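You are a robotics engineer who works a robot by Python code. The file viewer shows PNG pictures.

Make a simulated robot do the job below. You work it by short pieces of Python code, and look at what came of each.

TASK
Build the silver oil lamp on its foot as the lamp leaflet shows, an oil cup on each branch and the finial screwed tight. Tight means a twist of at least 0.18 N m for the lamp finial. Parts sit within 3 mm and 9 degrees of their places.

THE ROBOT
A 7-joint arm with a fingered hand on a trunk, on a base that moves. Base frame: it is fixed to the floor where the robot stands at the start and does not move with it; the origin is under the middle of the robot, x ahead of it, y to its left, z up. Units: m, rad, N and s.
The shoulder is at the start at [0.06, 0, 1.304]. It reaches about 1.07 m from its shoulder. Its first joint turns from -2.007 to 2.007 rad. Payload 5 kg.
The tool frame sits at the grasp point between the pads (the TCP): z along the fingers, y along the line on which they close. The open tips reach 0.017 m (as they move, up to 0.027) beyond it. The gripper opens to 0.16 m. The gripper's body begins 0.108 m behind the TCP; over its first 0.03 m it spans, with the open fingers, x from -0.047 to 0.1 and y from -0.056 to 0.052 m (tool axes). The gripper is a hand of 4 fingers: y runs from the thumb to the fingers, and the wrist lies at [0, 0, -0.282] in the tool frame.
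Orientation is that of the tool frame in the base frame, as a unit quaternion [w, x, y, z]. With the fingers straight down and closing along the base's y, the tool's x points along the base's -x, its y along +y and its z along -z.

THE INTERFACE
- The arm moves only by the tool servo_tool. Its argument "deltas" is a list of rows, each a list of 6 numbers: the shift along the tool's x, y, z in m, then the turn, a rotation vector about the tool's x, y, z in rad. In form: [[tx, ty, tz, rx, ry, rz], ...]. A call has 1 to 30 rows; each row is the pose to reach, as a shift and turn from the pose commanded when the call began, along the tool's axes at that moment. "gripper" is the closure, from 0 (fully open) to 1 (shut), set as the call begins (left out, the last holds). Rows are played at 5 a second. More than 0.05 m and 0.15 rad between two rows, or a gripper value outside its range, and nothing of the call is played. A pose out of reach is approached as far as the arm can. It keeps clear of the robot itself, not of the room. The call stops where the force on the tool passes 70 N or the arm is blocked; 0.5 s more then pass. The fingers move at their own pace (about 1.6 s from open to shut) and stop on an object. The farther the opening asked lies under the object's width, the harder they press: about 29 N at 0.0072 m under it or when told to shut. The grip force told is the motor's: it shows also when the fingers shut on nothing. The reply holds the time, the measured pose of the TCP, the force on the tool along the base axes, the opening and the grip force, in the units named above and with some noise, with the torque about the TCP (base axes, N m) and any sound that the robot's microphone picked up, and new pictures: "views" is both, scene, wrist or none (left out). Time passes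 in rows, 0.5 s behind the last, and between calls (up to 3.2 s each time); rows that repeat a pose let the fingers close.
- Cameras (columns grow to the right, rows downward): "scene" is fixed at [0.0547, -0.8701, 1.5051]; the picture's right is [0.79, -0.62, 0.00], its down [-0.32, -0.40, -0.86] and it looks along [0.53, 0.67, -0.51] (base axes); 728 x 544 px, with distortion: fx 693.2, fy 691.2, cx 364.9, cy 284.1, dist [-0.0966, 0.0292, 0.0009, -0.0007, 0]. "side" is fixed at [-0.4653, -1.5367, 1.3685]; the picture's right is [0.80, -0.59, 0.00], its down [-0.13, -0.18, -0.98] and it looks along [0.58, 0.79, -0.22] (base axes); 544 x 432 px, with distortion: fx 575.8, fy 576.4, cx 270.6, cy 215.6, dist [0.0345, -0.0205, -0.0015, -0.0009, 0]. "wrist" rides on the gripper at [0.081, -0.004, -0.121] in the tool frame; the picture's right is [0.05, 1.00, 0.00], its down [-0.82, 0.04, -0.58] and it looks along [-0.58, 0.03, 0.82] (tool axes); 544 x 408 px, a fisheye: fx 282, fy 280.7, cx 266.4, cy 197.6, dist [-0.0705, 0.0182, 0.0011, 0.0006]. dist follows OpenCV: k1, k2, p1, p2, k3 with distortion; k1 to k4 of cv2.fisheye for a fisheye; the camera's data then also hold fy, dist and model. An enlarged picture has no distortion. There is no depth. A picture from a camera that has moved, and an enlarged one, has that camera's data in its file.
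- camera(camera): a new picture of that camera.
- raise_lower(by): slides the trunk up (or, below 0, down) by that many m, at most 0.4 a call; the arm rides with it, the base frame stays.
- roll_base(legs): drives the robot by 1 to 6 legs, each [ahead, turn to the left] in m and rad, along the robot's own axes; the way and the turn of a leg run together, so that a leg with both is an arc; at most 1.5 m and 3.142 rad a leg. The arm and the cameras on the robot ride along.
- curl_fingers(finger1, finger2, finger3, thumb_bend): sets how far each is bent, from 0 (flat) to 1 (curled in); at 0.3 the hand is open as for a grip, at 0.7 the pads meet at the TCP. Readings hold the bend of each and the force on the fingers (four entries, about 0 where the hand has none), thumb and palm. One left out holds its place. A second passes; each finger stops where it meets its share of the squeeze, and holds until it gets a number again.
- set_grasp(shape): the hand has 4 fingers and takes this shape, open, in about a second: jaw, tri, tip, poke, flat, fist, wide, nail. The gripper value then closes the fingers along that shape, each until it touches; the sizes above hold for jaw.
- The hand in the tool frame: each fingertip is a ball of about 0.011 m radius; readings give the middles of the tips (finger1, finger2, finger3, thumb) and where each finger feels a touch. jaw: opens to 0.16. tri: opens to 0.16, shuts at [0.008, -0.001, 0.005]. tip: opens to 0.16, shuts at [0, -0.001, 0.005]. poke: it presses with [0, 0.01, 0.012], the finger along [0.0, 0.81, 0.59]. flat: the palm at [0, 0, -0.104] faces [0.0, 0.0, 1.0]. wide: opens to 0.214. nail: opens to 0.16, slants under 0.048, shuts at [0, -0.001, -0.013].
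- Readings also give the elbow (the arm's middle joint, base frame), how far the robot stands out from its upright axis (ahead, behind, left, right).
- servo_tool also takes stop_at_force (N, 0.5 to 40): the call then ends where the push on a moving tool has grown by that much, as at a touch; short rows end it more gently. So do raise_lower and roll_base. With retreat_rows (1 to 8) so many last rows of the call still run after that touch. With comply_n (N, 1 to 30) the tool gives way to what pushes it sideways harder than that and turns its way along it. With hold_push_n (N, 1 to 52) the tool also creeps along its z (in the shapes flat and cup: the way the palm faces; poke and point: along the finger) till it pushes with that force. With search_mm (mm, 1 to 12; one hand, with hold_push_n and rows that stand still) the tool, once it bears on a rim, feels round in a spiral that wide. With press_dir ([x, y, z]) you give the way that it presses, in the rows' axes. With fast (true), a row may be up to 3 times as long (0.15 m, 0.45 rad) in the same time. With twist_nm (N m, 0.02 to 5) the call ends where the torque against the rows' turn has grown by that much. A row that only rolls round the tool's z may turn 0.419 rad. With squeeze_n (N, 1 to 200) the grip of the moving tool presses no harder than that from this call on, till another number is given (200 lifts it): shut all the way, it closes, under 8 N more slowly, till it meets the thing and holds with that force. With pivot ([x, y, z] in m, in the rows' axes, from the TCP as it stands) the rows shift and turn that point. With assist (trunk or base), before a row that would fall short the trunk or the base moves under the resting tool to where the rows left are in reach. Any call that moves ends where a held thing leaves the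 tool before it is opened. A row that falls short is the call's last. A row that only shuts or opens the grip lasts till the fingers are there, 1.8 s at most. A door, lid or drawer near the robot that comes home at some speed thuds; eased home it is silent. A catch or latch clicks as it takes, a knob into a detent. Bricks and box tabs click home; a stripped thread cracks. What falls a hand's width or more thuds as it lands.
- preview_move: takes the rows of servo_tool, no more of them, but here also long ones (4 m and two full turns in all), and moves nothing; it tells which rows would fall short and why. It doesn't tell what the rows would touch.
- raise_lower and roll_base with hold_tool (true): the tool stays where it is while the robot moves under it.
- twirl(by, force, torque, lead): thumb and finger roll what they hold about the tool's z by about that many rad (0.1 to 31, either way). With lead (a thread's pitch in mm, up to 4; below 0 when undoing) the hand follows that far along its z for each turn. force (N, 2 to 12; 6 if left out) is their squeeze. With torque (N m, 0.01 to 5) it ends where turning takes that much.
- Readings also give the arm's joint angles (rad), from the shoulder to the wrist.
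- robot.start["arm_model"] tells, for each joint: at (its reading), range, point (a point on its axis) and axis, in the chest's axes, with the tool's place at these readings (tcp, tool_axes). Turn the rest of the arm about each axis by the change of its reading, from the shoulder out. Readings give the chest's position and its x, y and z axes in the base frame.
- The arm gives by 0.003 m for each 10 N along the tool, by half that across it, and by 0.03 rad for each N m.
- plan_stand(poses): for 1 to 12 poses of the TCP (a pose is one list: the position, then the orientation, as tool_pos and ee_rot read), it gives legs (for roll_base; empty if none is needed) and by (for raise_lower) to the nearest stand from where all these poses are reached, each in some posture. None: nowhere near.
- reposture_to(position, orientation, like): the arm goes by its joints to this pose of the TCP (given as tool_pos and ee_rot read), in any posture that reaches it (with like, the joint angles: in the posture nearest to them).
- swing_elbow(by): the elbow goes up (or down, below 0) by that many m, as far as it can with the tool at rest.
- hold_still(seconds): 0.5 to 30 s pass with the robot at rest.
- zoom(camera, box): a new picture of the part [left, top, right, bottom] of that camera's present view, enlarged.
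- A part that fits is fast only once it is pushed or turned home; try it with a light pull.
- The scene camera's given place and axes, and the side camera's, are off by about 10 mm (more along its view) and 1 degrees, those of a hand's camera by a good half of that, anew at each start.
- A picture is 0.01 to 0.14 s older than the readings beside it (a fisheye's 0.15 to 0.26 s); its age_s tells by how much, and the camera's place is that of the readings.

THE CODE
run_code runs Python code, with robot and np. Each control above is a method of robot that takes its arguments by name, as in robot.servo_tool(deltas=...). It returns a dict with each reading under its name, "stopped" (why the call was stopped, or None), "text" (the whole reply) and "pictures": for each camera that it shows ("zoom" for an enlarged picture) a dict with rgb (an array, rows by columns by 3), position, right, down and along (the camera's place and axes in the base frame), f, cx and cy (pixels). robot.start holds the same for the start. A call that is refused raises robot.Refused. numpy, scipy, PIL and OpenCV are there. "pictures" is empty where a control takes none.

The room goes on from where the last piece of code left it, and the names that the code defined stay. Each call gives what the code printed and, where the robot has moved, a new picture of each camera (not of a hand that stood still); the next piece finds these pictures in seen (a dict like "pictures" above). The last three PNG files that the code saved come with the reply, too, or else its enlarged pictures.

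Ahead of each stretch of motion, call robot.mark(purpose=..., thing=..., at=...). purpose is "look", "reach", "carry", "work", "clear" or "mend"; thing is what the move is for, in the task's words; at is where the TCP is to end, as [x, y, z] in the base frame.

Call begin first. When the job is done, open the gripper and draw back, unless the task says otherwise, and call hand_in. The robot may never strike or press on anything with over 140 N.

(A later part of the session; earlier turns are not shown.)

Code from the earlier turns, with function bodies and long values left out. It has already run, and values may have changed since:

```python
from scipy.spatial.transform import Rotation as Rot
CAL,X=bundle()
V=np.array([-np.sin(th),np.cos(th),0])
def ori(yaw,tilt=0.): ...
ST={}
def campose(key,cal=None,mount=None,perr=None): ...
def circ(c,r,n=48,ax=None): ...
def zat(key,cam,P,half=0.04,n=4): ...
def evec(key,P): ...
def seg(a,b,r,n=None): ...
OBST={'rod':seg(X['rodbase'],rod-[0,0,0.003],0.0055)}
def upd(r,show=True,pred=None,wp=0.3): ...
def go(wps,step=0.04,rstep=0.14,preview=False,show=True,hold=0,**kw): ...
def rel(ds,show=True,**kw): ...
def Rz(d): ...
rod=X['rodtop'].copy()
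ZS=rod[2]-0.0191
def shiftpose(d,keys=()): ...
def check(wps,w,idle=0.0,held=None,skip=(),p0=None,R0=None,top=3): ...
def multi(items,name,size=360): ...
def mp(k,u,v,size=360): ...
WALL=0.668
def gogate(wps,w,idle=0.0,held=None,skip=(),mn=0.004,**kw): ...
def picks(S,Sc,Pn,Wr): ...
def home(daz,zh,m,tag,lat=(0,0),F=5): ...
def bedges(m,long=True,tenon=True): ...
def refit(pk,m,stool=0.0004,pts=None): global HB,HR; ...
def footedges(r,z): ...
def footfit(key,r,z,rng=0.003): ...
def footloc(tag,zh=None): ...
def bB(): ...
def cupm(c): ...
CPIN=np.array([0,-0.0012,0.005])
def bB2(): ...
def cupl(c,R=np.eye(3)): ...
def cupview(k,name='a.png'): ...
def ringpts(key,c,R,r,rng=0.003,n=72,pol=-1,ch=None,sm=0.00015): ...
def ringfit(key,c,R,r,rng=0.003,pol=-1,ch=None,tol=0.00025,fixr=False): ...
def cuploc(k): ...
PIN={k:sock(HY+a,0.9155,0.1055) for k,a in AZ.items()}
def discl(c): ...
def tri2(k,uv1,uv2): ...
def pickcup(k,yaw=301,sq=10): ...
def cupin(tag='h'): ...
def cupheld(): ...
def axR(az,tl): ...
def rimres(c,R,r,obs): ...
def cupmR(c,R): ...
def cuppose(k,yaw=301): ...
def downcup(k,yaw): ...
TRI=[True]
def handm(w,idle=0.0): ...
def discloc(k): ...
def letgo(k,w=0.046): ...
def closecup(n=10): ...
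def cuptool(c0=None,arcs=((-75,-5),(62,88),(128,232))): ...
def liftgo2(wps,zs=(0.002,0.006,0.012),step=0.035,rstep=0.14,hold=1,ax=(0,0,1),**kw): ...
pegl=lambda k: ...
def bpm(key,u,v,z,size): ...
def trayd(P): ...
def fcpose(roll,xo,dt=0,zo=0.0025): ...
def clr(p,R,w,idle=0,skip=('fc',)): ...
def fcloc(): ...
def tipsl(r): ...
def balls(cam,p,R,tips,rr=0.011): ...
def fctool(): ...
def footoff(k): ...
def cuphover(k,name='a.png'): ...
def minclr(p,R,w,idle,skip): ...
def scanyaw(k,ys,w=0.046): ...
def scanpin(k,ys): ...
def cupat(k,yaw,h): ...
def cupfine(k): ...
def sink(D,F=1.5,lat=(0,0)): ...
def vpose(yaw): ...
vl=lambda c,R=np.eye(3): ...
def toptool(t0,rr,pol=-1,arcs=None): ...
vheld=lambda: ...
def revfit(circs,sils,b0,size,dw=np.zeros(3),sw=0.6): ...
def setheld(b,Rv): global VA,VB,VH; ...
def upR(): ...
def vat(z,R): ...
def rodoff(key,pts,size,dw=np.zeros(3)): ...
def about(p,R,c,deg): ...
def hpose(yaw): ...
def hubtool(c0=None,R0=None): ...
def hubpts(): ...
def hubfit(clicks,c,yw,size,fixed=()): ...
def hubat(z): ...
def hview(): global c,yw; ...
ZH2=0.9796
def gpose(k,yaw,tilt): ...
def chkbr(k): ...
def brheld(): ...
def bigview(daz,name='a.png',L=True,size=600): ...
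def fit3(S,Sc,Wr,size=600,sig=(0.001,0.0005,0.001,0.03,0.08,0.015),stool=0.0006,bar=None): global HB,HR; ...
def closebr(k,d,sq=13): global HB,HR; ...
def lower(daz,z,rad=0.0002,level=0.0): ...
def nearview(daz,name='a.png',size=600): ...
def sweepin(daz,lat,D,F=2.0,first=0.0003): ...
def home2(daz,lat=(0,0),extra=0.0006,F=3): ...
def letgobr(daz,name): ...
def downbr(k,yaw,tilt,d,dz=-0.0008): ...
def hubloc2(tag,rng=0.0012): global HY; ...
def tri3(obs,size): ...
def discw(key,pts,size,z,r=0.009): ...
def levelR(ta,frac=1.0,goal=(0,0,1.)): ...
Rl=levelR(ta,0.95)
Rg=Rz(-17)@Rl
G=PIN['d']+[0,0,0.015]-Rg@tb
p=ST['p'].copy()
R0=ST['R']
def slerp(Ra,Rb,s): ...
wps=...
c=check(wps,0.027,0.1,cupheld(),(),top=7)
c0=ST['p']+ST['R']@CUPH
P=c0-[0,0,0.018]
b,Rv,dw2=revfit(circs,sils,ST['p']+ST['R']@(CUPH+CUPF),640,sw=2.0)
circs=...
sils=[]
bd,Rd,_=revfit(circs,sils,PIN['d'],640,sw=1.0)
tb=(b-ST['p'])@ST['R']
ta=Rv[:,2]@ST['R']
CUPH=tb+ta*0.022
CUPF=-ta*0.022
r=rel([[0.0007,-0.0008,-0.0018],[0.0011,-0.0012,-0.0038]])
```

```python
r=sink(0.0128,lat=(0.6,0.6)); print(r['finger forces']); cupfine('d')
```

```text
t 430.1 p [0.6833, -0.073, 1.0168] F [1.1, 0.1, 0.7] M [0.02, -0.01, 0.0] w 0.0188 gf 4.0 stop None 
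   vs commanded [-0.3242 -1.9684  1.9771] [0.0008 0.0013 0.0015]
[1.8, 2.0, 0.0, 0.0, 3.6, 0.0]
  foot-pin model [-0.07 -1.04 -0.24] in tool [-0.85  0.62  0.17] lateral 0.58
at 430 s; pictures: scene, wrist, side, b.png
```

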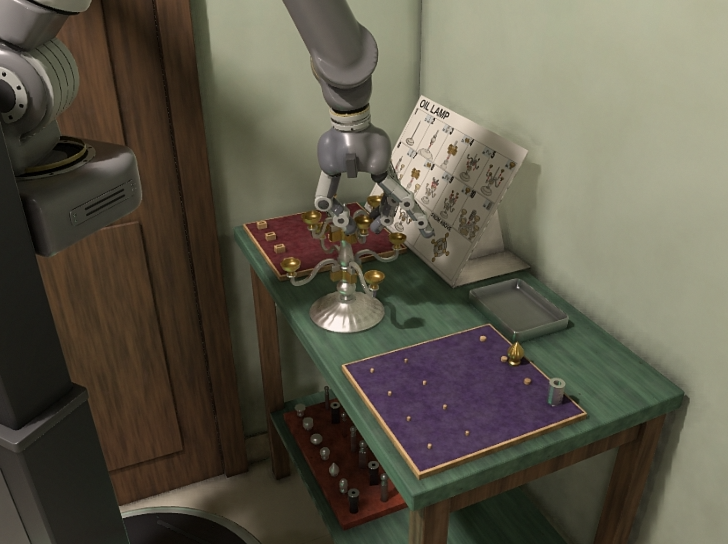

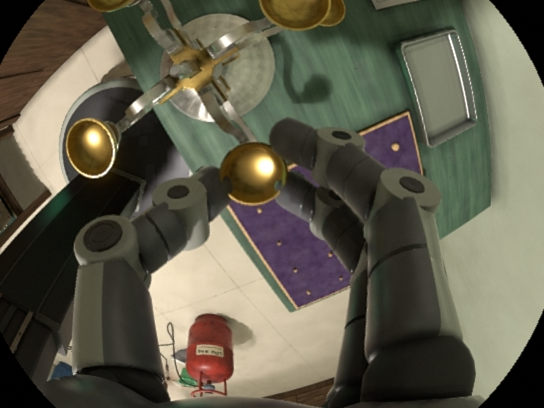

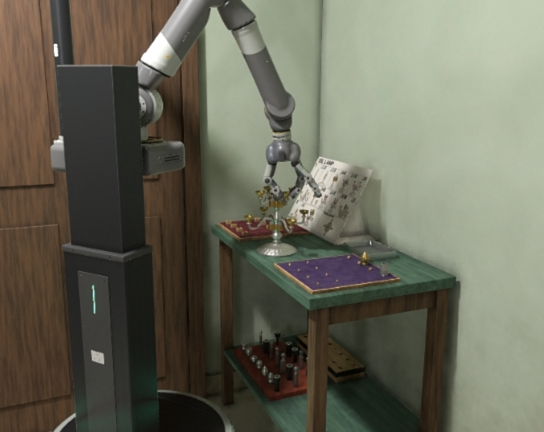

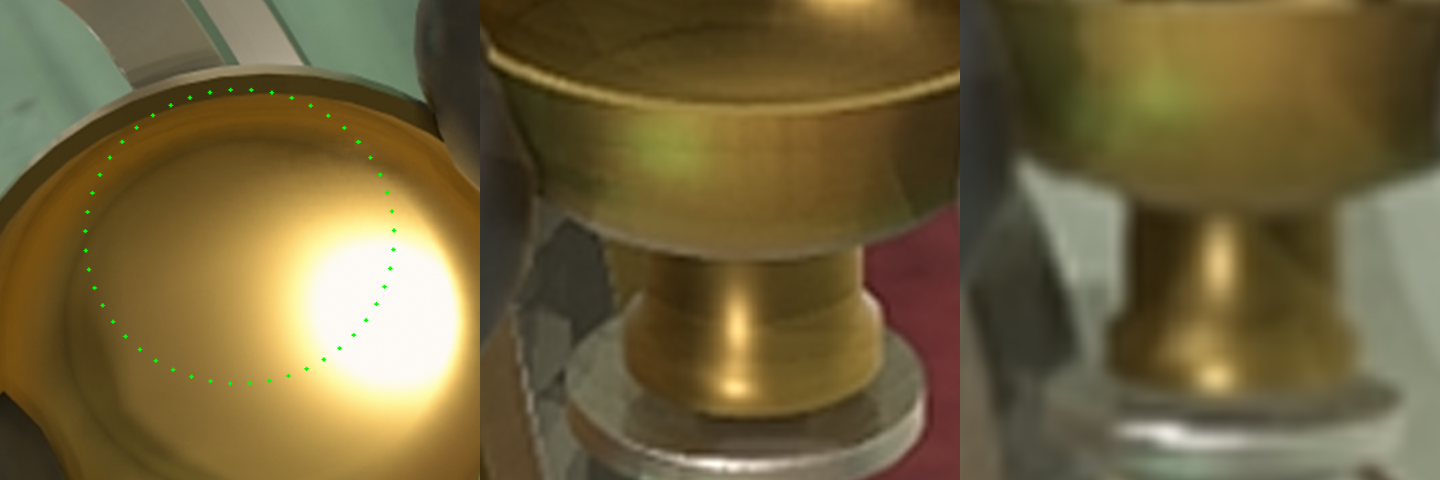

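```python
OBST['Kd']=cupm(PIN['d']+[0,0,0.022])
for zt in (1.0153,1.020,1.025):
    print('sleeve top z',zt)
    for y in range(180,380,10):
        R=ori(y); G=np.r_[rod[:2],zt]-R@np.array([0.0125,-0.001,0.001])
        a=[minclr(G,R,*x,('rod','hub2')) for x in ((0.034,0),(0.016,0.25))]; m=min(a); print(y,'%.0f %s'%(m[0]*1000,m[1]),end=' | ')
    print()
P=X['rib']-[0,0,0.018]
multi([('scene',P,0.03,[circ(X['rib'],0.012)]),('side',P,0.03,[circ(X['rib'],0.012)]),('scene',X['fin']-[0,0,0.022],0.03,[]),('side',X['fin']-[0,0,0.022],0.03,[])],'a.png',size=480)
```

```text
sleeve top z 1.0153
180 -7 Kd | 190 -7 Kd | 200 -6 Kd | 210 -4 SD | 220 -4 SC | 230 -6 Ka | 240 -7 Ka | 250 -7 Kc | 260 -6 Kc | 270 -6 Ka | 280 -6 Ka | 290 -6 Ka | 300 -4 SA | 310 -4 SD | 320 -6 Kb | 330 -7 Kb | 340 -6 Kb | 350 -6 Kd | 360 -6 Kb | 370 -6 Kb | 
sleeve top z 1.02
180 -3 Kd | 190 -4 Kd | 200 -2 Kd | 210 -0 SD | 220 0 Ka | 230 -3 Ka | 240 -4 Ka | 250 -3 Ka | 260 -1 Kc | 270 -2 Ka | 280 -3 Ka | 290 -2 Ka | 300 -0 SA | 310 -0 Kb | 320 -3 Kb | 330 -4 Kb | 340 -3 Kd | 350 -1 Kd | 360 -2 Kb | 370 -3 Kb | 
sleeve top z 1.025
180 1 Kd | 190 -0 Kd | 200 1 Kd | 210 4 Kd | 220 3 Ka | 230 -0 Ka | 240 0 Ka | 250 1 Ka | 260 3 Kc | 270 2 Ka | 280 1 Ka | 290 2 Ka | 300 4 Ka | 310 2 Kb | 320 1 Kb | 330 -0 Kb | 340 1 Kd | 350 3 Kd | 360 2 Kb | 370 1 Kb |
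at 430 s; pictures: a.png
```

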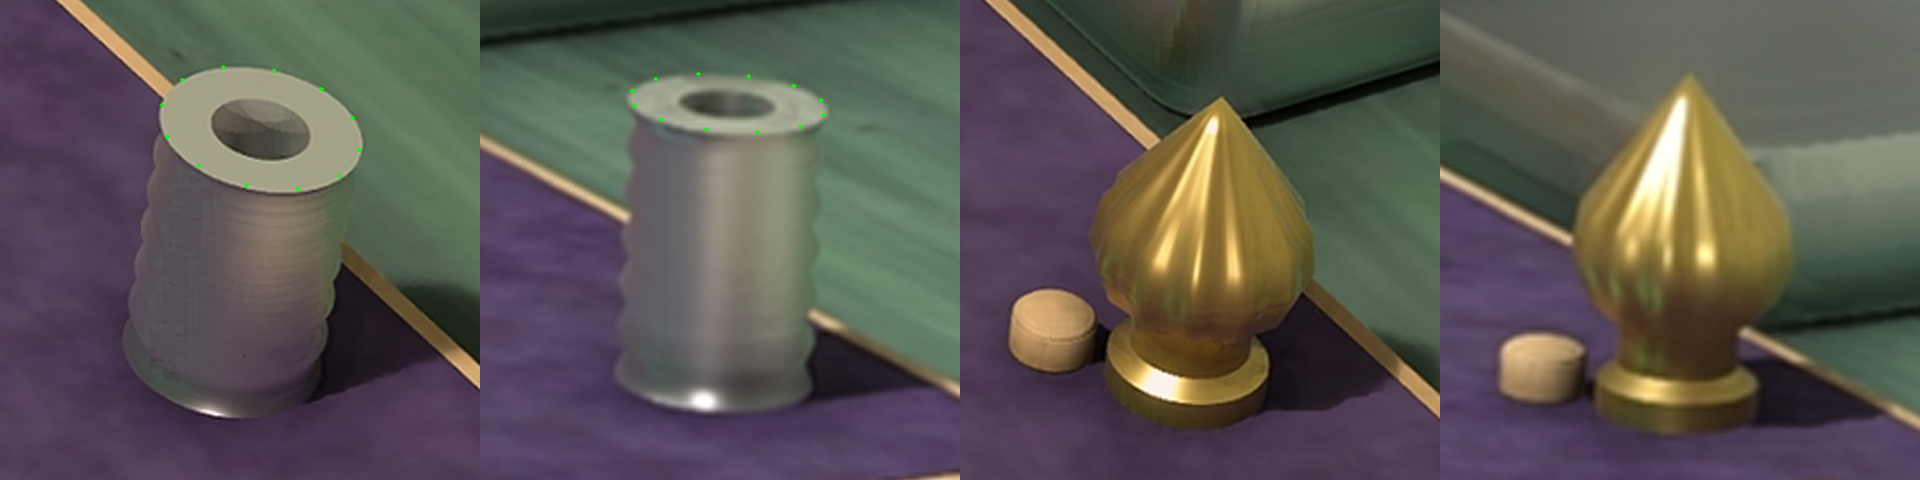

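```python
TRI[0]=False
for zt in (1.0153,1.018):
    print('sleeve top z',zt)
    for y in range(196,330,10):
        R=ori(y); G=np.r_[rod[:2],zt]-R@np.array([0.0,-0.001,-0.001])
        a=[minclr(G,R,*x,('rod','hub2')) for x in ((0.036,0),(0.02,0.25))]; m=min(a); print(y,'%.0f %s'%(m[0]*1000,m[1]),end=' | ')
    print()
print('at the tray')
for y in range(196,330,10):
    R=ori(y); G=X['rib']-R@np.array([0.0,-0.001,-0.001])
    Hm=handm(0.04,0); Pp=G+Hm[:,:3]@R.T
    a=[minclr(G,R,*x,('rib',)) for x in ((0.04,0),(0.02,0.25))]; m=min(a); print(y,'%.0f %s wall %.0f'%(m[0]*1000,m[1],1000*(WALL-Pp@V-Hm[:,3]).min()),end=' | ')
print('\nfinial')
for y in range(196,380,15):
    R=ori(y); G=X['fin']-[0,0,0.023]-R@CPIN
    Hm=handm(0.044,0); Pp=G+Hm[:,:3]@R.T
    a=[minclr(G,R,*x,('fin','rib')) for x in ((0.044,0),(0.024,0.25))]; m=min(a); print(y,'%.0f %s wall %.0f'%(m[0]*1000,m[1],1000*(WALL-Pp@V-Hm[:,3]).min()),end=' | ')
TRI[0]=True
print(); print(list(OBST))
```

```text
sleeve top z 1.0153
196 -3 Kd | 206 1 SB | 216 4 SC | 226 1 SC | 236 -2 Kc | 246 -7 Kc | 256 -8 Kc | 266 -9 Kc | 276 -8 Ka | 286 -3 Ka | 296 1 SC | 306 3 SC | 316 1 SD | 326 -2 Kd | 
sleeve top z 1.018
196 -1 Kd | 206 3 SB | 216 5 SC | 226 3 SC | 236 -0 Kc | 246 -5 Kc | 256 -6 Kc | 266 -6 Kc | 276 -5 Ka | 286 -1 Ka | 296 2 SC | 306 5 SC | 316 3 SD | 326 -0 Kd | 
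at the tray
196 39 fin wall 816 | 206 46 fin wall 809 | 216 54 fin wall 798 | 226 63 fin wall 788 | 236 71 fin wall 782 | 246 78 fin wall 778 | 256 83 fin wall 777 | 266 81 fin wall 778 | 276 66 fin wall 783 | 286 50 fin wall 789 | 296 34 fin wall 774 | 306 17 fin wall 762 | 316 -1 fin wall 753 | 326 -18 fin wall 748 | 
finial
196 123 pegc4 wall 708 | 211 111 pegc4 wall 696 | 226 102 pegc4 wall 682 | 241 96 pegc4 wall 673 | 256 95 pegc4 wall 670 | 271 99 pegc4 wall 673 | 286 108 pegc4 wall 682 | 301 119 pegc4 wall 660 | 316 127 KD wall 646 | 331 141 KD wall 640 | 346 119 pegc2 wall 643 | 361 93 pegc2 wall 640 | 376 67 pegc2 wall 645 | 
['rod', 'rib', 'fin', 'hub1', 'LA', 'LC', 'LD', 'LB', 'KB', 'KA', 'pegc1', 'pegc2', 'pegc4', 'foot', 'KD', 'KC', 'Vase', 'hub2', 'SB', 'SA', 'SD', 'SC', 'Kb', 'Kc', 'Ka', 'Kd']
at 430 s; pictures: none, as the robot has not moved
```

```python
r=letgo('d',w=0.044)
RT=np.array([0.011,-0.001,0.0015])
Rg=ori(214); G=X['rib']-Rg@RT; H=G+[0,0,0.028]; p=ST['p'].copy(); R0=ST['R']
wps=[(p+[0,0,0.02],R0),(p+[0.002,-0.008,0.044],slerp(R0,Rg,0.1)),(np.array([0.70,-0.13,1.06]),slerp(R0,Rg,0.4)),(np.array([0.74,-0.27,1.02]),slerp(R0,Rg,0.8)),(np.array([H[0]-0.004,H[1]+0.02,0.935]),Rg),(H+[0,0,0.02],Rg),(H,Rg)]
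robot.mark(purpose='reach',thing='ribbed sleeve',at=[float(a) for a in G])
r=gogate(wps,0.044,0.0,skip=('Kd',),mn=0.004)
multi([(c,PIN['d']+[0,0,0.012],0.025,cupl(PIN['d']+[0,0,0.022])) for c in ('scene','side')],'b.png',size=400)
def ribloc():
    zat('wc','wrist',X['rib'],0.025,n=3); c,rad,n,P=ringfit('wc',X['rib'],np.eye(3),0.0124,rng=0.004)
    print('  rib seen off by',((c-X['rib'])*1000).round(2),'r %.2f n %d'%(rad*1000,n)); return c
c=ribloc()
multi([(cam,X['rib']-[0,0,0.012],0.03,[circ(X['rib'],0.0124),circ(X['rib'],0.006)]) for cam in ('wrist','scene','side')],'a.png',size=480)
```

```text
t 431.6 p [0.6833, -0.0729, 1.017] F [-0.06, 0.16, -0.09] M [0.05, 0.0, 0.0] w 0.0427 gf 0.0 stop None 
   vs commanded [-0.1719 -0.8975  1.1846] [-0.0005 -0.0016 -0.0009]
[[0.0304, 0.0315, 0.0055], [0.0005, 0.0335, 0.0057], [-0.0297, 0.1226, -0.0134], [0.0002, -0.0355, 0.0034]]
  check: Kc 15mm @0.00 [ 0.    -0.055 -0.014]; SD 20mm @0.00 [ 0.    -0.035  0.004]; rib 22mm @0.99 [ 0.    -0.035  0.004]
t 434.8 p [0.7784, -0.4219, 0.8788] F [-0.3, 0.7, -0.1] M [-0.01, 0.02, 0.01] w 0.0427 gf 0.0 stop None 
   vs commanded [-1.0498 -1.2801  0.0316] [-0.006  -0.0013  0.001 ]
   q [1.218, 1.306, 0.075, 0.909, -0.387, 1.082, -0.016]
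  rib seen off by [-0.88  0.82  0.  ] r 12.04 n 68
at 435 s; pictures: scene, wrist, side, b.png, a.png
```

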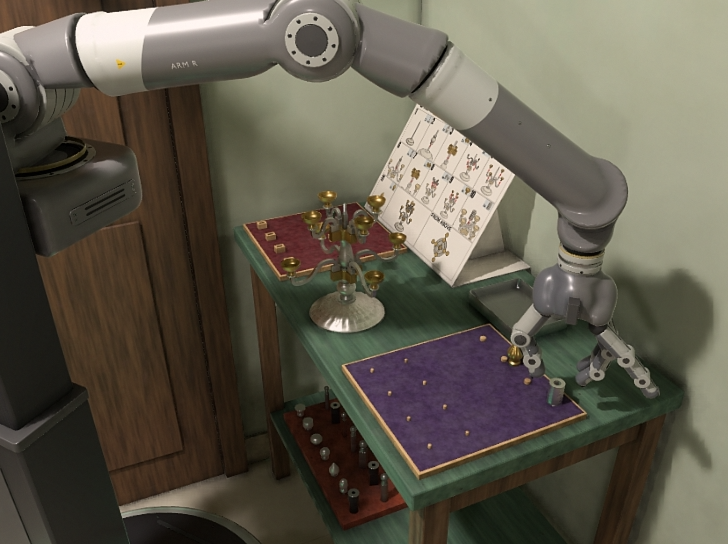

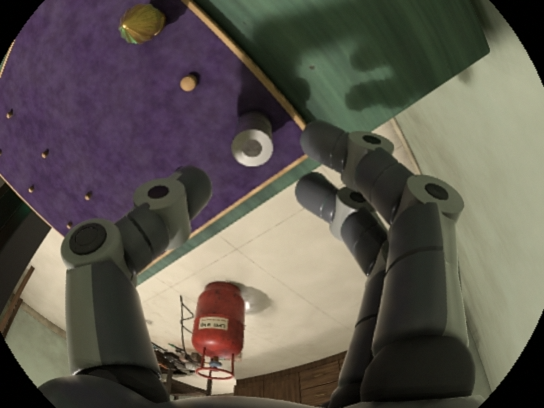

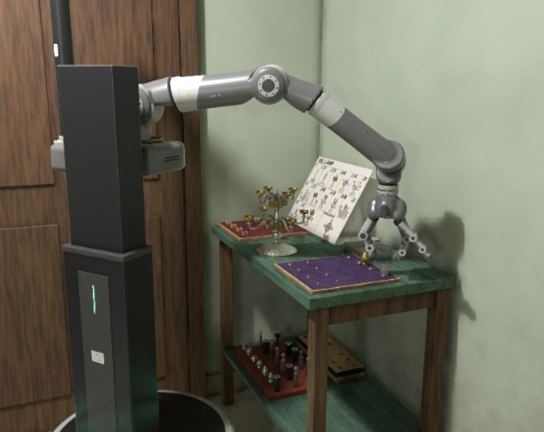

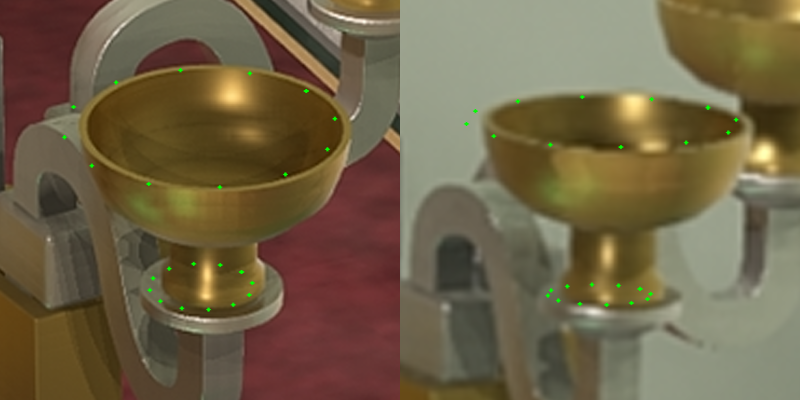

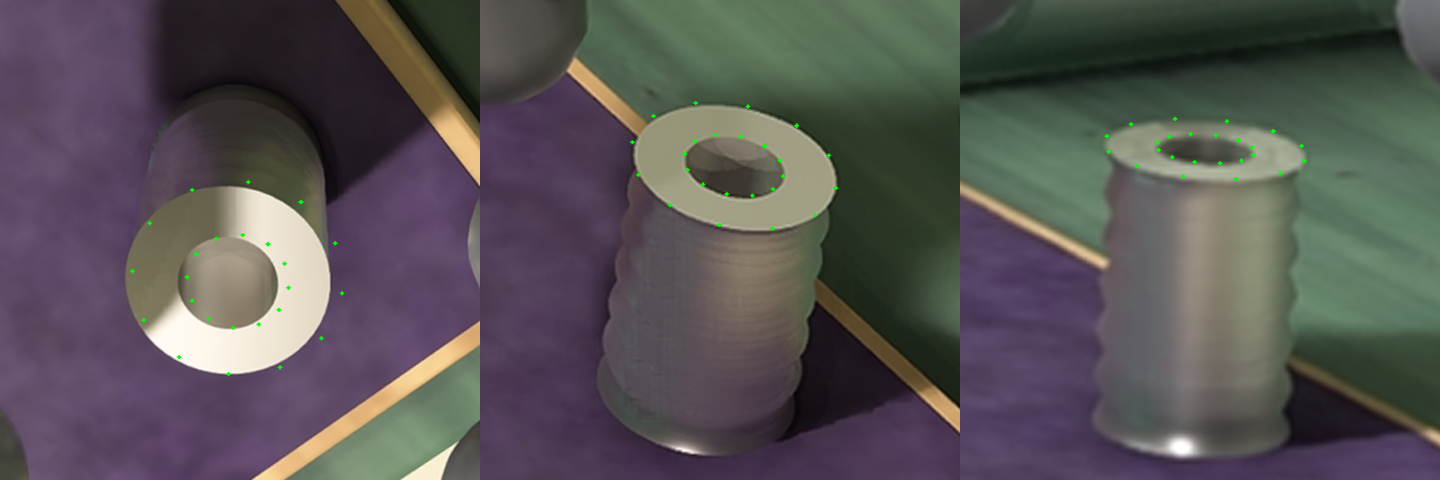

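```python
shiftpose(c-X['rib']); X['rib'][2]=0.8487
G=X['rib']-Rg@RT
r=go([(G+[0,0,0.012],Rg),(G,Rg)],step=0.009)
t=toptool(RT,0.012)
multi([(cam,X['rib']-[0,0,0.008],0.036,[circ(X['rib'],0.012)]) for cam in ('wrist','scene','side')],'a.png',size=480)
```

```text
t 436.4 p [0.7797, -0.4192, 0.8506] F [0.5, 0.4, 0.2] M [-0.01, 0.0, -0.02] w 0.0427 gf 0.0 stop None 
   vs commanded [0.6804 1.3979 0.7408] [ 0.0054 -0.0008  0.0024]
   q [1.229, 1.37, 0.105, 0.855, -0.414, 1.08, -0.009]
  top in tool [10.2  -1.15  1.5 ] r 12.09 n 72 by size [10.75 -1.13  0.59]
at 436 s; pictures: scene, wrist, side, a.png
```

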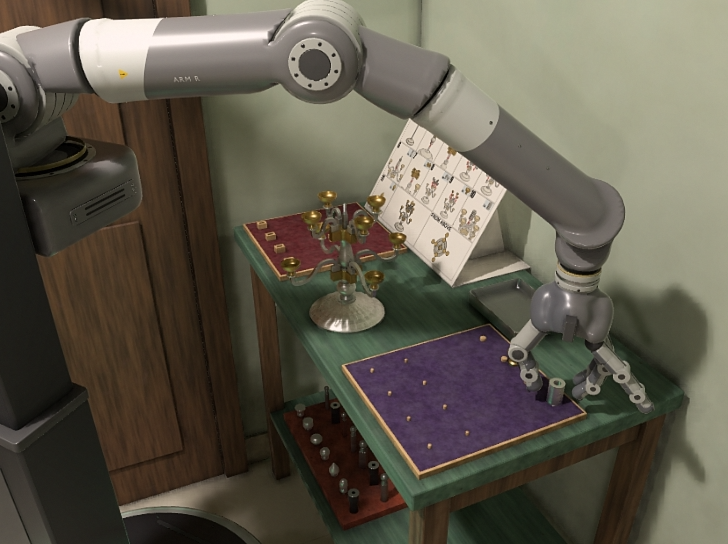

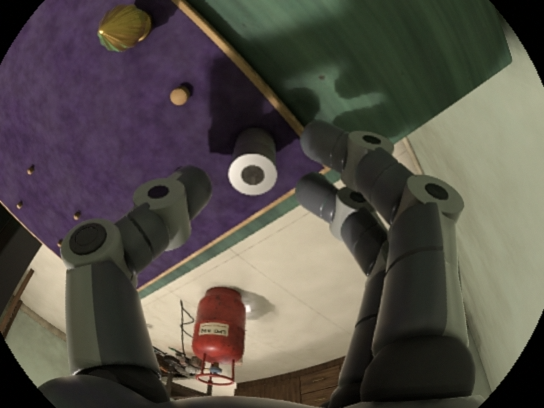

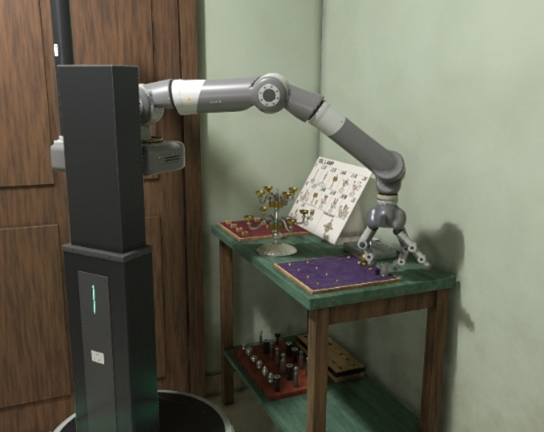

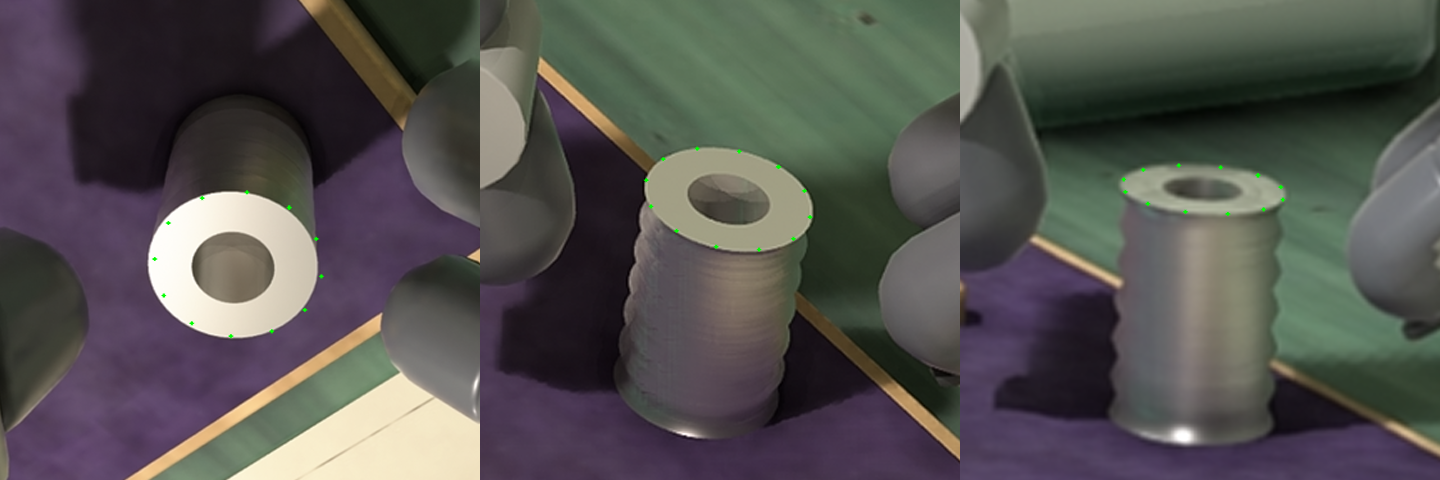

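```python
print(ST['r']['fingertips'])
def ballc(cam,c,r=0.011):
    f=dict(robot.start['pictures'][cam]); f['cam']=cam; C=campose(f)[0] if cam!='wrist' else campose('wc')[0]
    a=(c-C)/np.linalg.norm(c-C); x=np.cross(a,[0,0,1.]); x/=np.linalg.norm(x); return circ(c,r,n=120,ax=np.c_[x,np.cross(a,x),a])
T=[ST['p']+ST['R']@np.array(t) for t in ST['r']['fingertips']]
multi([(cam,X['rib']-[0,0,0.008],0.05,[circ(X['rib'],0.012)]+[ballc(cam,T[i]) for i in (0,1,3)]) for cam in ('scene','side')],'a.png',size=800)
print([ (t[2]-X['rib'][2])*1000 for t in T])
```

```text
[[0.0304, 0.0315, 0.0055], [0.0005, 0.0335, 0.0057], [-0.0301, 0.1228, -0.015], [0.0002, -0.0355, 0.0034]]
[np.float64(-3.494301780012421), np.float64(-3.812894652865384), np.float64(16.41799826087165), np.float64(-1.2392910776553023)]
at 436 s; pictures: a.png
```

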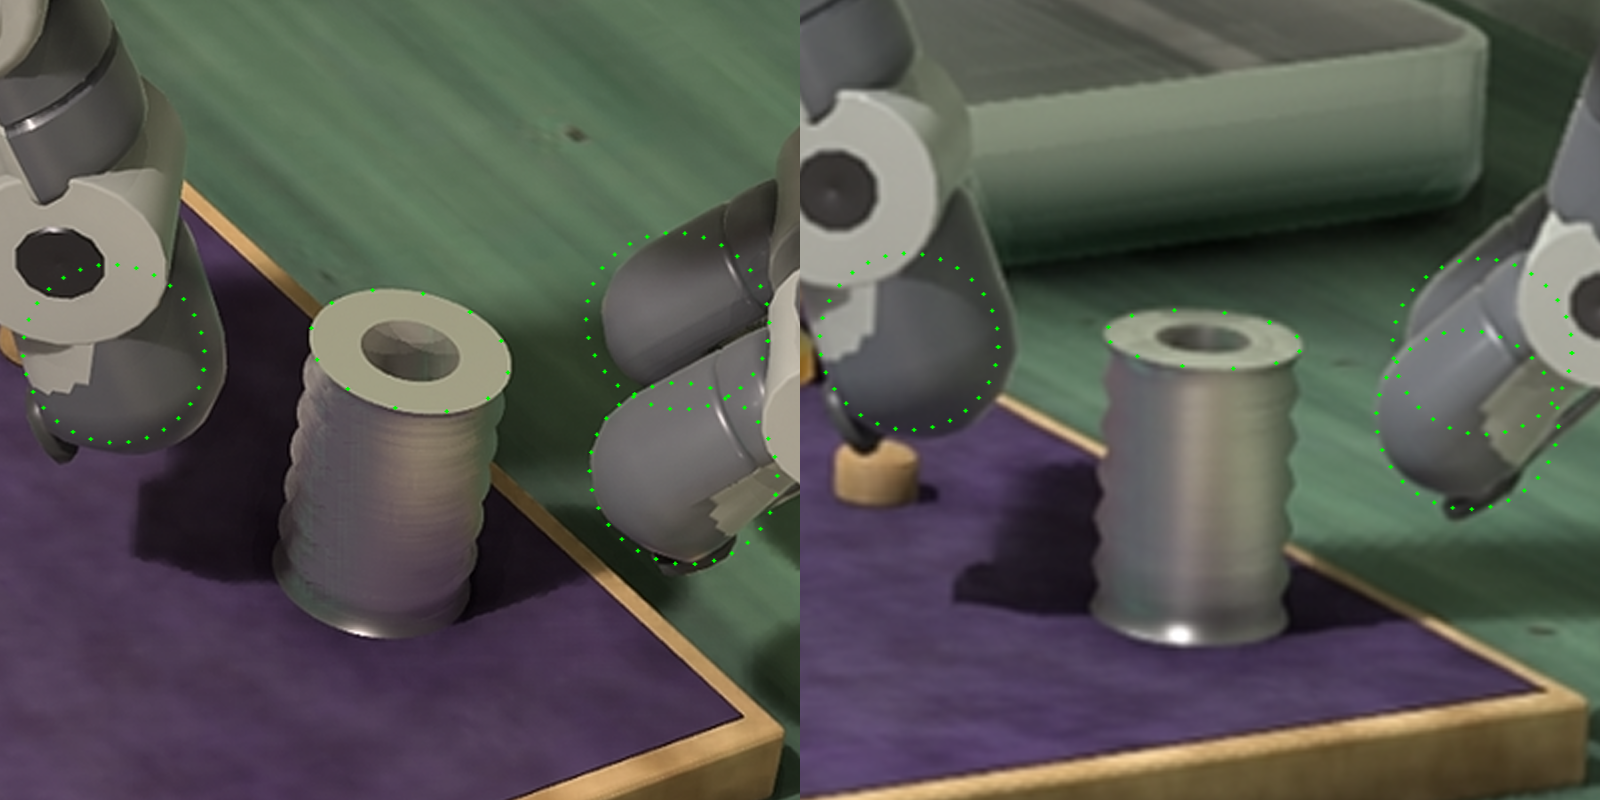

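```python
r=rel([[0,0,-0.0013]]+[[0,0,-0.0023]]*11,gripper=1.0,squeeze_n=8)
for i in range(4):
    f=r['finger forces']
    if f[0]>0.5 and f[1]>0.8 and f[4]>1.5: break
    r=upd(robot.hold_still(seconds=0.5))
print(r['fingertips'],r['finger forces'],r.get('touch'))
t=toptool((0.011,-0.001,-0.0015),0.012)
multi([(cam,X['rib']-[0,0,0.016],0.03,[]) for cam in ('wrist','scene','side')],'a.png',size=640)
```

```text
t 439.3 p [0.7792, -0.4198, 0.8481] F [0.0, 0.04, 0.04] M [-0.04, 0.0, 0.0] w 0.0086 gf 7.0 stop None 
   vs commanded [-0.3757 -0.1148 -0.3249] [-0.0004 -0.0002 -0.0001]
[[0.0303, 0.0137, 0.0057], [0.0004, 0.015, 0.0062], [-0.03, 0.0966, 0.0035], [0.0007, -0.0153, 0.0034]] [4.0, 1.6, 0.1, 0.0, 4.5, 0.1] [[0.0245, 0.0077, 0.0062], [0.0056, 0.007, 0.0052], None, [0.0089, -0.0092, 0.0042]]
  top in tool [14.9   0.49 -1.5 ] r 12.08 n 37 by size [15.33  0.49 -2.24]
at 439 s; pictures: scene, wrist, side, a.png
```

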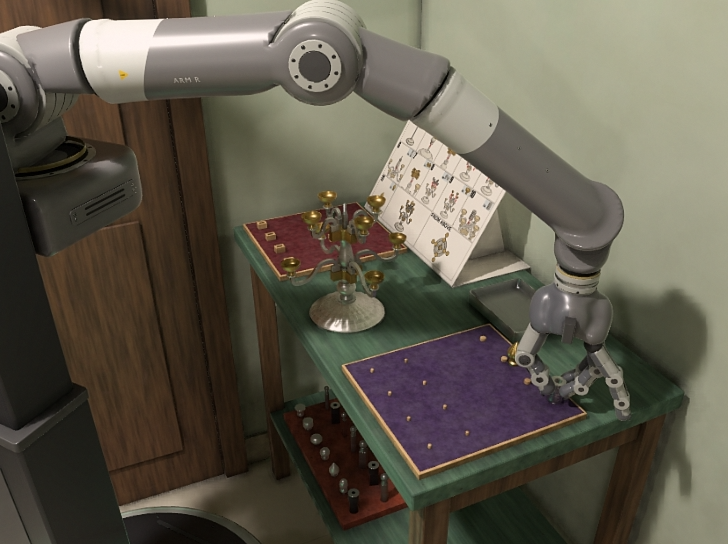

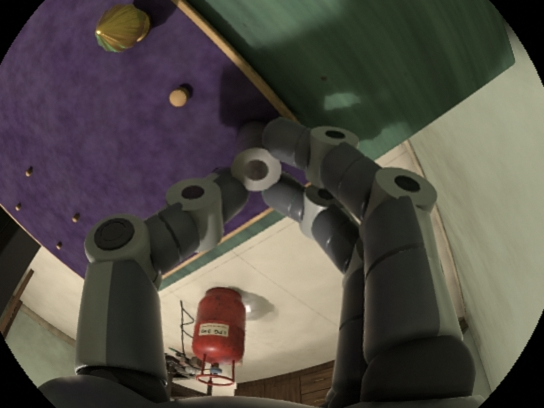

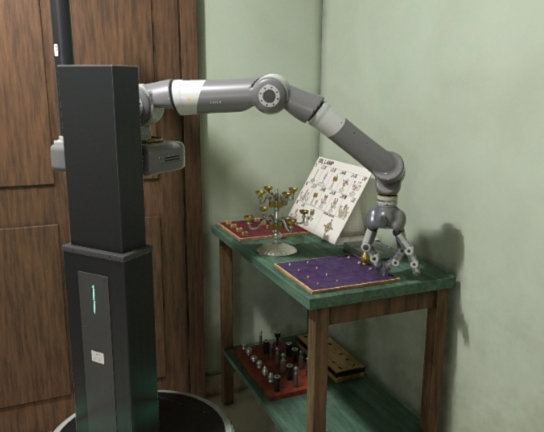

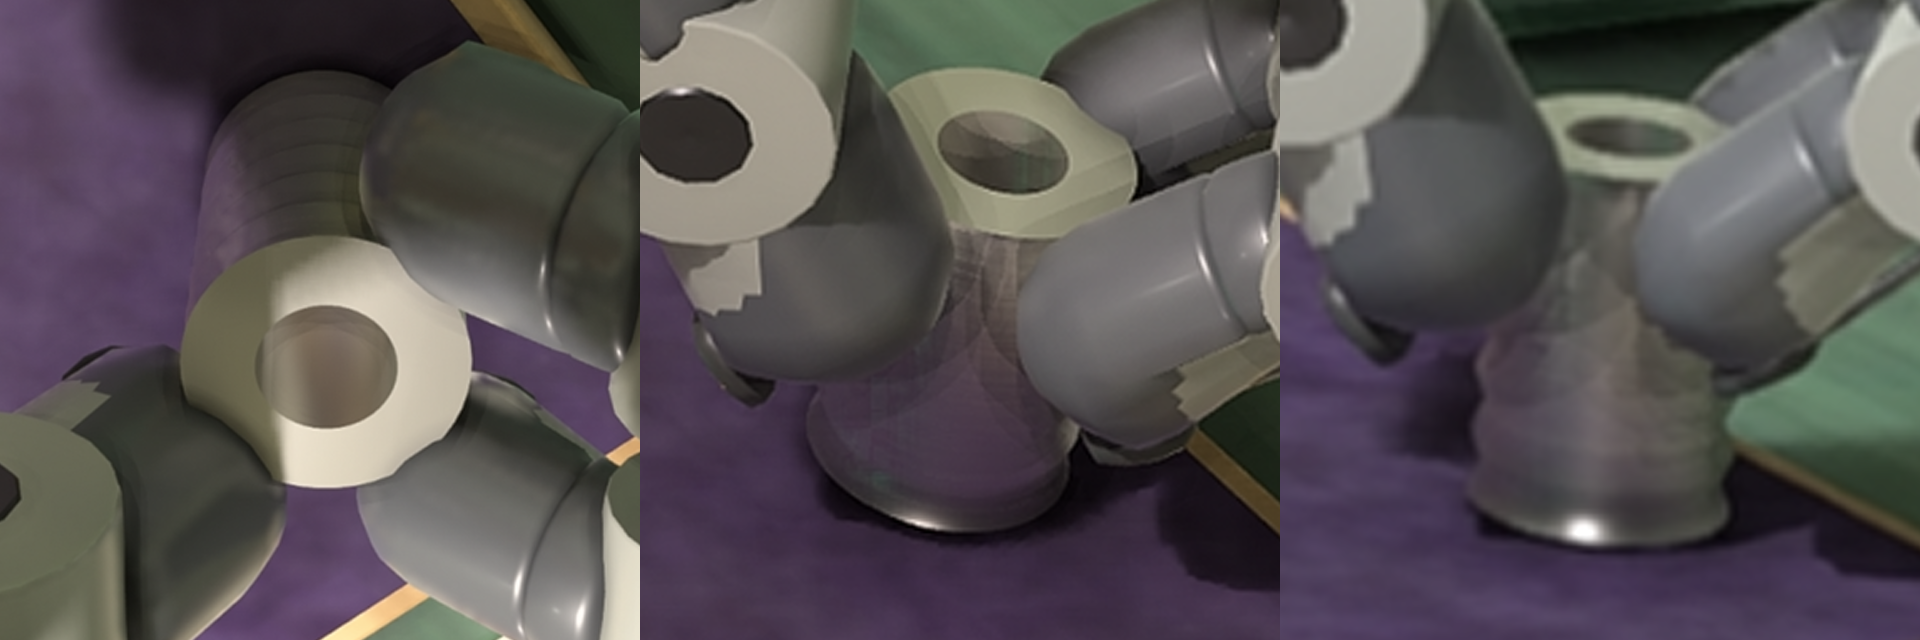

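```python
RL=0.0357
circs=[('mwr0',RL,0.012,[(181,365),(325,236),(230,270),(471,360),(325,488),(465,320),(200,305)]),('mwr0',RL,0.00585,[(256,367),(398,367),(326,305),(326,429)]),('mwr0',0,0.012,[(322,70),(250,90),(375,80)]),
('msc1',RL,0.012,[(900,83),(975,68),(1138,178),(1030,238),(975,232),(1100,217)]),('msc1',RL,0.00585,[(937,140),(1069,162),(995,110),(1015,193)]),('msc1',0,0.012,[(950,532),(850,492),(1040,512),(807,425)]),
('msi2',RL,0.012,[(1545,96),(1610,93),(1680,101),(1620,181)]),('msi2',RL,0.00585,[(1567,131),(1692,141)]),('msi2',0,0.012,[(1600,546),(1510,531),(1690,540)])]
sils=[('msi2',0.012,[(1468,490),(1730,512)])]
b,Rv,dw2=revfit(circs,sils,X['rib']-[0,0,RL],640,sw=1.0)
print('axis',Rv[:,2].round(3),'tilt',np.degrees(np.arccos(Rv[2,2])))
shiftpose(dw2); tb=(b-ST['p'])@ST['R']; ta=Rv[:,2]@ST['R']; print(tb*1000,(tb+ta*RL)*1000)
Rl=levelR(ta)
def hm3(tips):
    S=[]
    for t in tips[:2]:
        x,yy,z=t; ww=2*(yy-0.011); S+=[seg((x,yy,z),(x,yy+0.022,-0.012),0.0105),seg((x,yy+0.022,-0.012),(x,0.05+ww*0.2,-0.055),0.015)]
    x,y,z=tips[3]; w=2*(-y-0.013); S+=[seg((0,y,z),(0,y-0.02,-0.014),0.013),seg((0,y-0.02,-0.014),(0,-0.055-w*0.2,-0.05),0.018)]
    x,y,z=tips[2]; S+=[seg((x,y,z),(x,y*0.7+0.012,-0.045),0.012)]
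    return np.vstack(S)
def clr3(p,R,tips,skip=('rod','hub2')):
    Hm=hm3(tips); P=p+Hm[:,:3]@R.T; best=(1,'',None)
    for k,O in OBST.items():
        if k in skip or np.linalg.norm(O[0,:2]-p[:2])>0.3: continue
        D=(np.linalg.norm(P[:,None]-O[None,:,:3],axis=2)-Hm[:,3:]-O[None,:,3]).min(1)
        if D.min()<best[0]: best=(D.min(),k,Hm[D.argmin(),:3].round(3))
    return best
tp=np.array(ST['r']['fingertips']); to=tp.copy(); to[0,1]=to[1,1]=0.023; to[3,1]=-0.025
for zb in (0.9796+0.010,0.9796+0.015):
    print(zb)
    for dy in range(-30,70,10):
        Rn=Rz(dy)@Rl; G=np.r_[rod[:2],zb]-Rn@tb; a=clr3(G,Rn,tp); c=clr3(G,Rn,to); print('  ',214+dy,'%.1f %s %s | open %.1f %s %s'%(a[0]*1000,a[1],a[2],c[0]*1000,c[1],c[2]))
```

```text
cost 19.8 x [ 4.62  3.18  0.49  0.25 -2.43  0.09  0.35  1.67] sd [0.38 0.32 0.31 0.26 0.29 0.43 0.31 0.67]
axis [ 0.004 -0.042  0.999] tilt 2.443225910957889
[16.0063 -0.5411 33.1572] [15.4164  0.6719 -2.5173]
0.9896
   184 5.0 Kd [ 0.     0.037 -0.012] | open 2.9 Kd [ 0.     0.045 -0.012]
   194 4.0 SC [ 0.    -0.015  0.003] | open 2.2 SD [0.    0.023 0.006]
   204 2.4 SC [ 0.    -0.015  0.003] | open 1.3 SD [0.    0.023 0.006]
   214 1.6 SC [ 0.    -0.015  0.003] | open 1.7 SC [ 0.    -0.025  0.003]
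   224 1.8 SC [ 0.    -0.015  0.003] | open 0.1 SC [ 0.    -0.025  0.003]
   234 1.1 Kc [ 0.    -0.035 -0.014] | open -1.1 Kc [ 0.    -0.045 -0.014]
   244 1.3 Kc [ 0.    -0.035 -0.014] | open -1.3 Kc [ 0.    -0.045 -0.014]
   254 3.0 Kc [ 0.    -0.035 -0.014] | open -0.8 Kc [ 0.    -0.045 -0.014]
   264 6.4 Kc [ 0.    -0.035 -0.014] | open 1.6 Kc [ 0.    -0.045 -0.014]
   274 5.7 Ka [ 0.     0.037 -0.012] | open 3.2 Ka [ 0.     0.045 -0.012]
0.9946
   184 9.6 Kd [ 0.     0.037 -0.012] | open 7.5 Kd [ 0.     0.034 -0.003]
   194 8.3 SC [ 0.    -0.015  0.003] | open 6.5 Kd [ 0.     0.034 -0.003]
   204 6.9 SC [ 0.    -0.015  0.003] | open 6.3 SD [0.    0.023 0.006]
   214 6.3 SC [ 0.    -0.015  0.003] | open 6.2 Kc [ 0.    -0.028  0.   ]
   224 6.5 SC [ 0.    -0.015  0.003] | open 3.7 Kc [ 0.    -0.032 -0.002]
   234 5.7 Kc [ 0.    -0.035 -0.014] | open 2.8 Kc [ 0.    -0.032 -0.002]
   244 5.9 Kc [ 0.    -0.035 -0.014] | open 3.4 Kc [ 0.    -0.032 -0.002]
   254 7.3 Kc [ 0.    -0.035 -0.014] | open 4.1 Kc [ 0.    -0.045 -0.014]
   264 10.2 Kc [ 0.    -0.035 -0.014] | open 6.1 Kc [ 0.    -0.045 -0.014]
   274 10.2 Ka [ 0.     0.037 -0.012] | open 8.1 Ka [ 0.     0.045 -0.012]
at 439 s; pictures: none, as the robot has not moved
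```

```python
OBST.pop('rib',None); VL=RL; VB=tb.copy(); VA=ta.copy(); VH=VB+VA*VL
Rg=Rz(-28)@Rl; G,_=vat(1.035,Rg); print(G)
held=np.array([np.r_[VB+VA*s,0.0125] for s in (0.0125,0.018,0.024)])
p=ST['p'].copy(); R0=ST['R']
wps=[(p+[-0.002,0.004,0.07],slerp(R0,Rg,0.1)),(np.array([0.745,-0.29,1.03]),slerp(R0,Rg,0.5)),(np.array([0.705,-0.13,1.095]),slerp(R0,Rg,0.9)),(G+[0.002,-0.025,0.026],Rg),(G+[0,0,0.010],Rg),(G,Rg)]
c=check(wps,0.016,0.1,held,('top',),top=5)
assert c>0.004
robot.mark(purpose='carry',thing='ribbed sleeve',at=[float(a) for a in G])
r=liftgo2(wps)
print(r['fingertips'],r['finger forces'],r.get('touch'))
t=toptool(VH,0.012)
b0=ST['p']+ST['R']@VB
multi([('wrist',b0+[0,0,0.012],0.032,[]),('scene',b0+[0,0,0.008],0.032,[]),('side',b0+[0,0,0.008],0.032,[])],'a.png',size=640); print((b0-rod)*1000)
```

```text
[ 0.6841 -0.0023  1.0684]
  check: rod 8mm @0.99 [ 0.016 -0.     0.021]; SB 37mm @0.99 [ 0.016 -0.     0.021]; SC 37mm @0.99 [ 0.016 -0.     0.021]; SA 37mm @0.99 [ 0.016 -0.     0.021]; SD 37mm @0.99 [ 0.016 -0.     0.021]
t 444.2 p [0.6832, -0.0019, 1.0711] F [0.7, -0.4, -1.2] M [0.0, -0.02, 0.03] w 0.0082 gf 7.8 stop None 
   q [0.614, 0.38, 0.042, 2.129, -0.281, 0.744, 1.208]
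[[0.0308, 0.0132, 0.0061], [0.0002, 0.0127, 0.0054], [-0.03, 0.0947, 0.0053], [-0.0003, -0.0142, 0.0032]] [4.9, 2.1, 0.0, 0.1, 5.6, 0.0] [[0.0234, 0.0081, 0.0057], [0.0058, 0.0072, 0.0047], None, [0.008, -0.0066, 0.0038]]
  top in tool [15.98  0.03 -2.52] r 12.08 n 46 by size [16.45  0.04 -3.34]
[-1.4129  0.3357 11.9673]
at 444 s; pictures: scene, wrist, side, a.png
```

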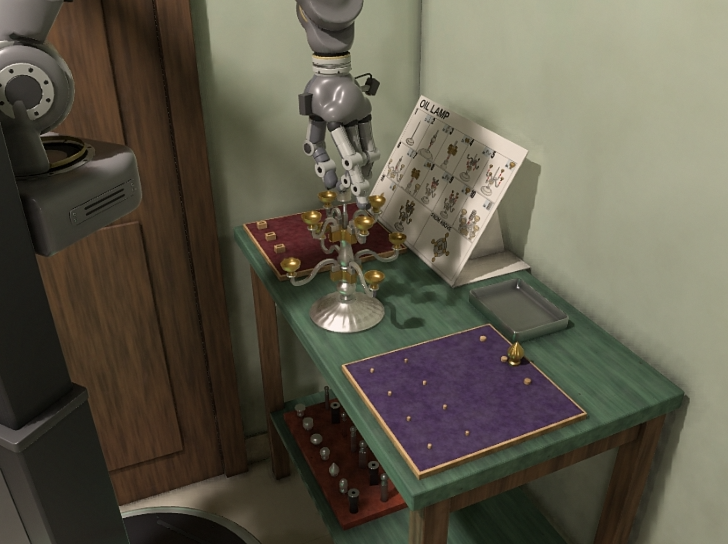

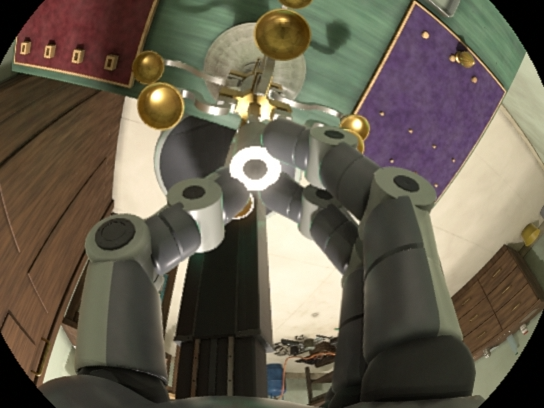

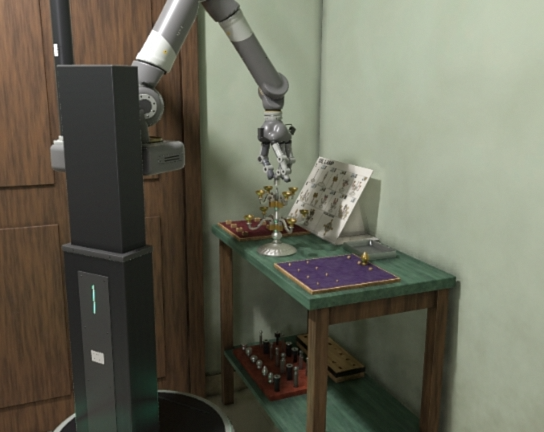

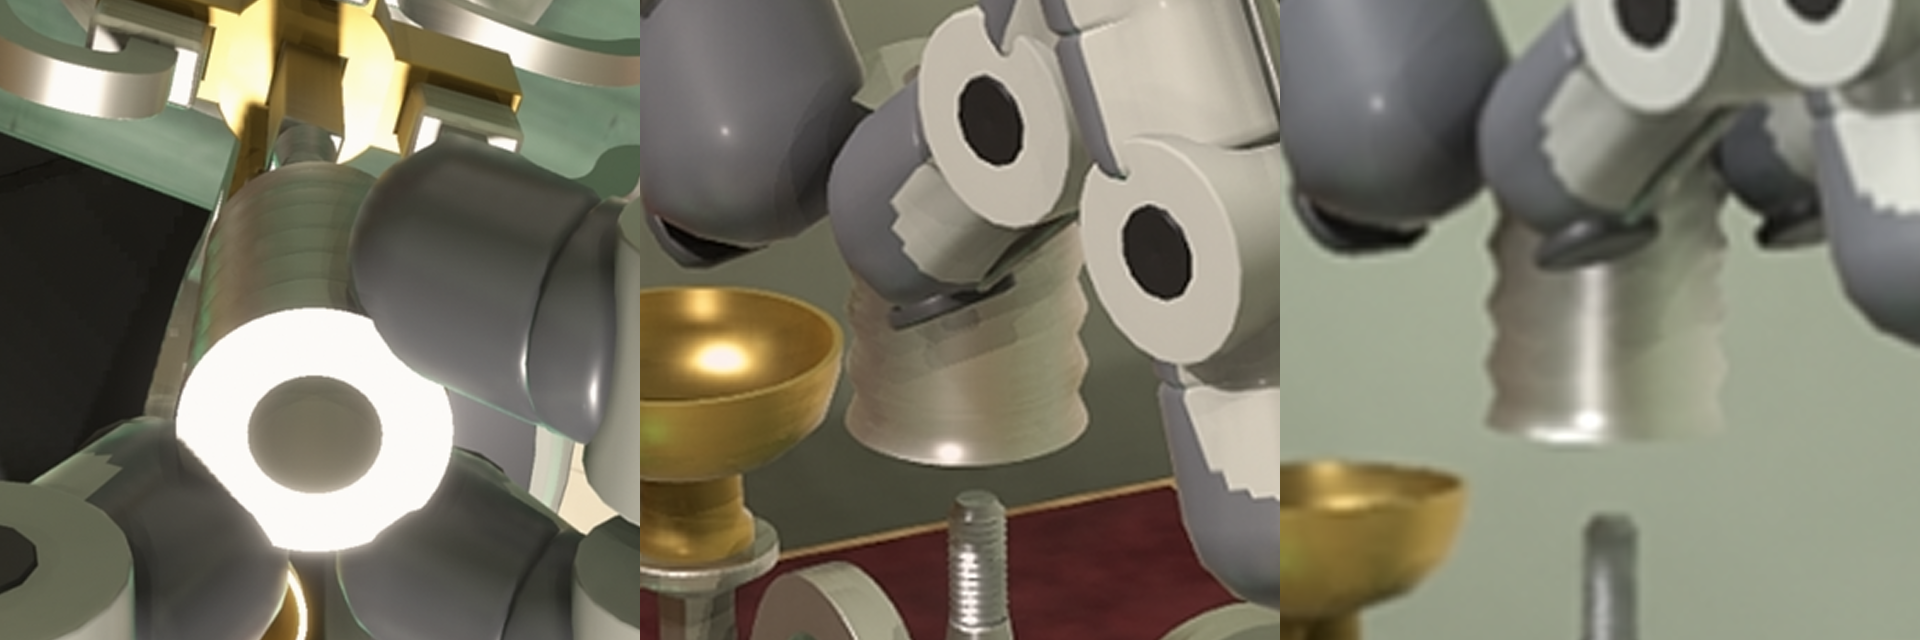

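```python
circs=[('mwr0',RL,0.012,[(177,425),(315,308),(225,338),(453,430),(315,552),(440,380)]),('mwr0',RL,0.00585,[(248,434),(382,434),(315,376),(315,493)]),('mwr0',0,0.012,[(315,163),(250,184),(365,172)]),
('msc1',0,0.012,[(965,466),(890,455),(1045,452),(845,420),(1088,415)]),('msc1',RL,0.012,[(925,38),(880,51)]),
('msi2',0,0.012,[(1600,446),(1530,441),(1680,441)])]
sils=[('msi2',0.012,[(1485,425),(1728,422),(1485,303),(1728,303),(1486,244),(1727,244),(1485,363)]),('msc1',0.012,[(845,358),(1088,362),(1088,305),(846,300)])]
b,Rv,dw2=revfit(circs,sils,b0,640,sw=1.5)
print('axis',Rv[:,2].round(3),'tilt',np.degrees(np.arccos(Rv[2,2])),'b-rod',(b-rod)*1000)
e=evec('msc1',rod)
for key,u,v in (('msc1',979,560),('msi2',1610,570)):
    n=mp(key,u,v,640); C,R=campose(key); d=R@np.r_[n,1]; Q=C+d*np.linalg.norm((rod-C)[:2])/np.linalg.norm(d[:2]); print(key,'stud lateral',(Q-rod)@evec(key,rod)*1000)
print('sleeve lateral',(b-rod)@e*1000)
multi([('wrist',np.r_[rod[:2],1.005],0.016,[circ(np.r_[rod[:2],ZS],0.00566),circ(np.r_[rod[:2],ZS+0.003],0.0027),circ(np.r_[rod[:2],ZH2],0.00566)])],'b.png',size=640)
```

```text
cost 8.4 x [ 0.64 -0.04 -2.89  1.47  1.27 -1.1  -0.08  2.81] sd [0.5  0.66 0.32 0.24 0.34 0.55 0.68 0.69]
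axis [0.026 0.022 0.999] tilt 1.9395738234034448 b-rod [-0.773   0.2911  9.0723]
msc1 stud lateral 0.03950898080932268
msi2 stud lateral -0.10458673138164233
sleeve lateral -0.794665584147607
at 444 s; pictures: b.png
```

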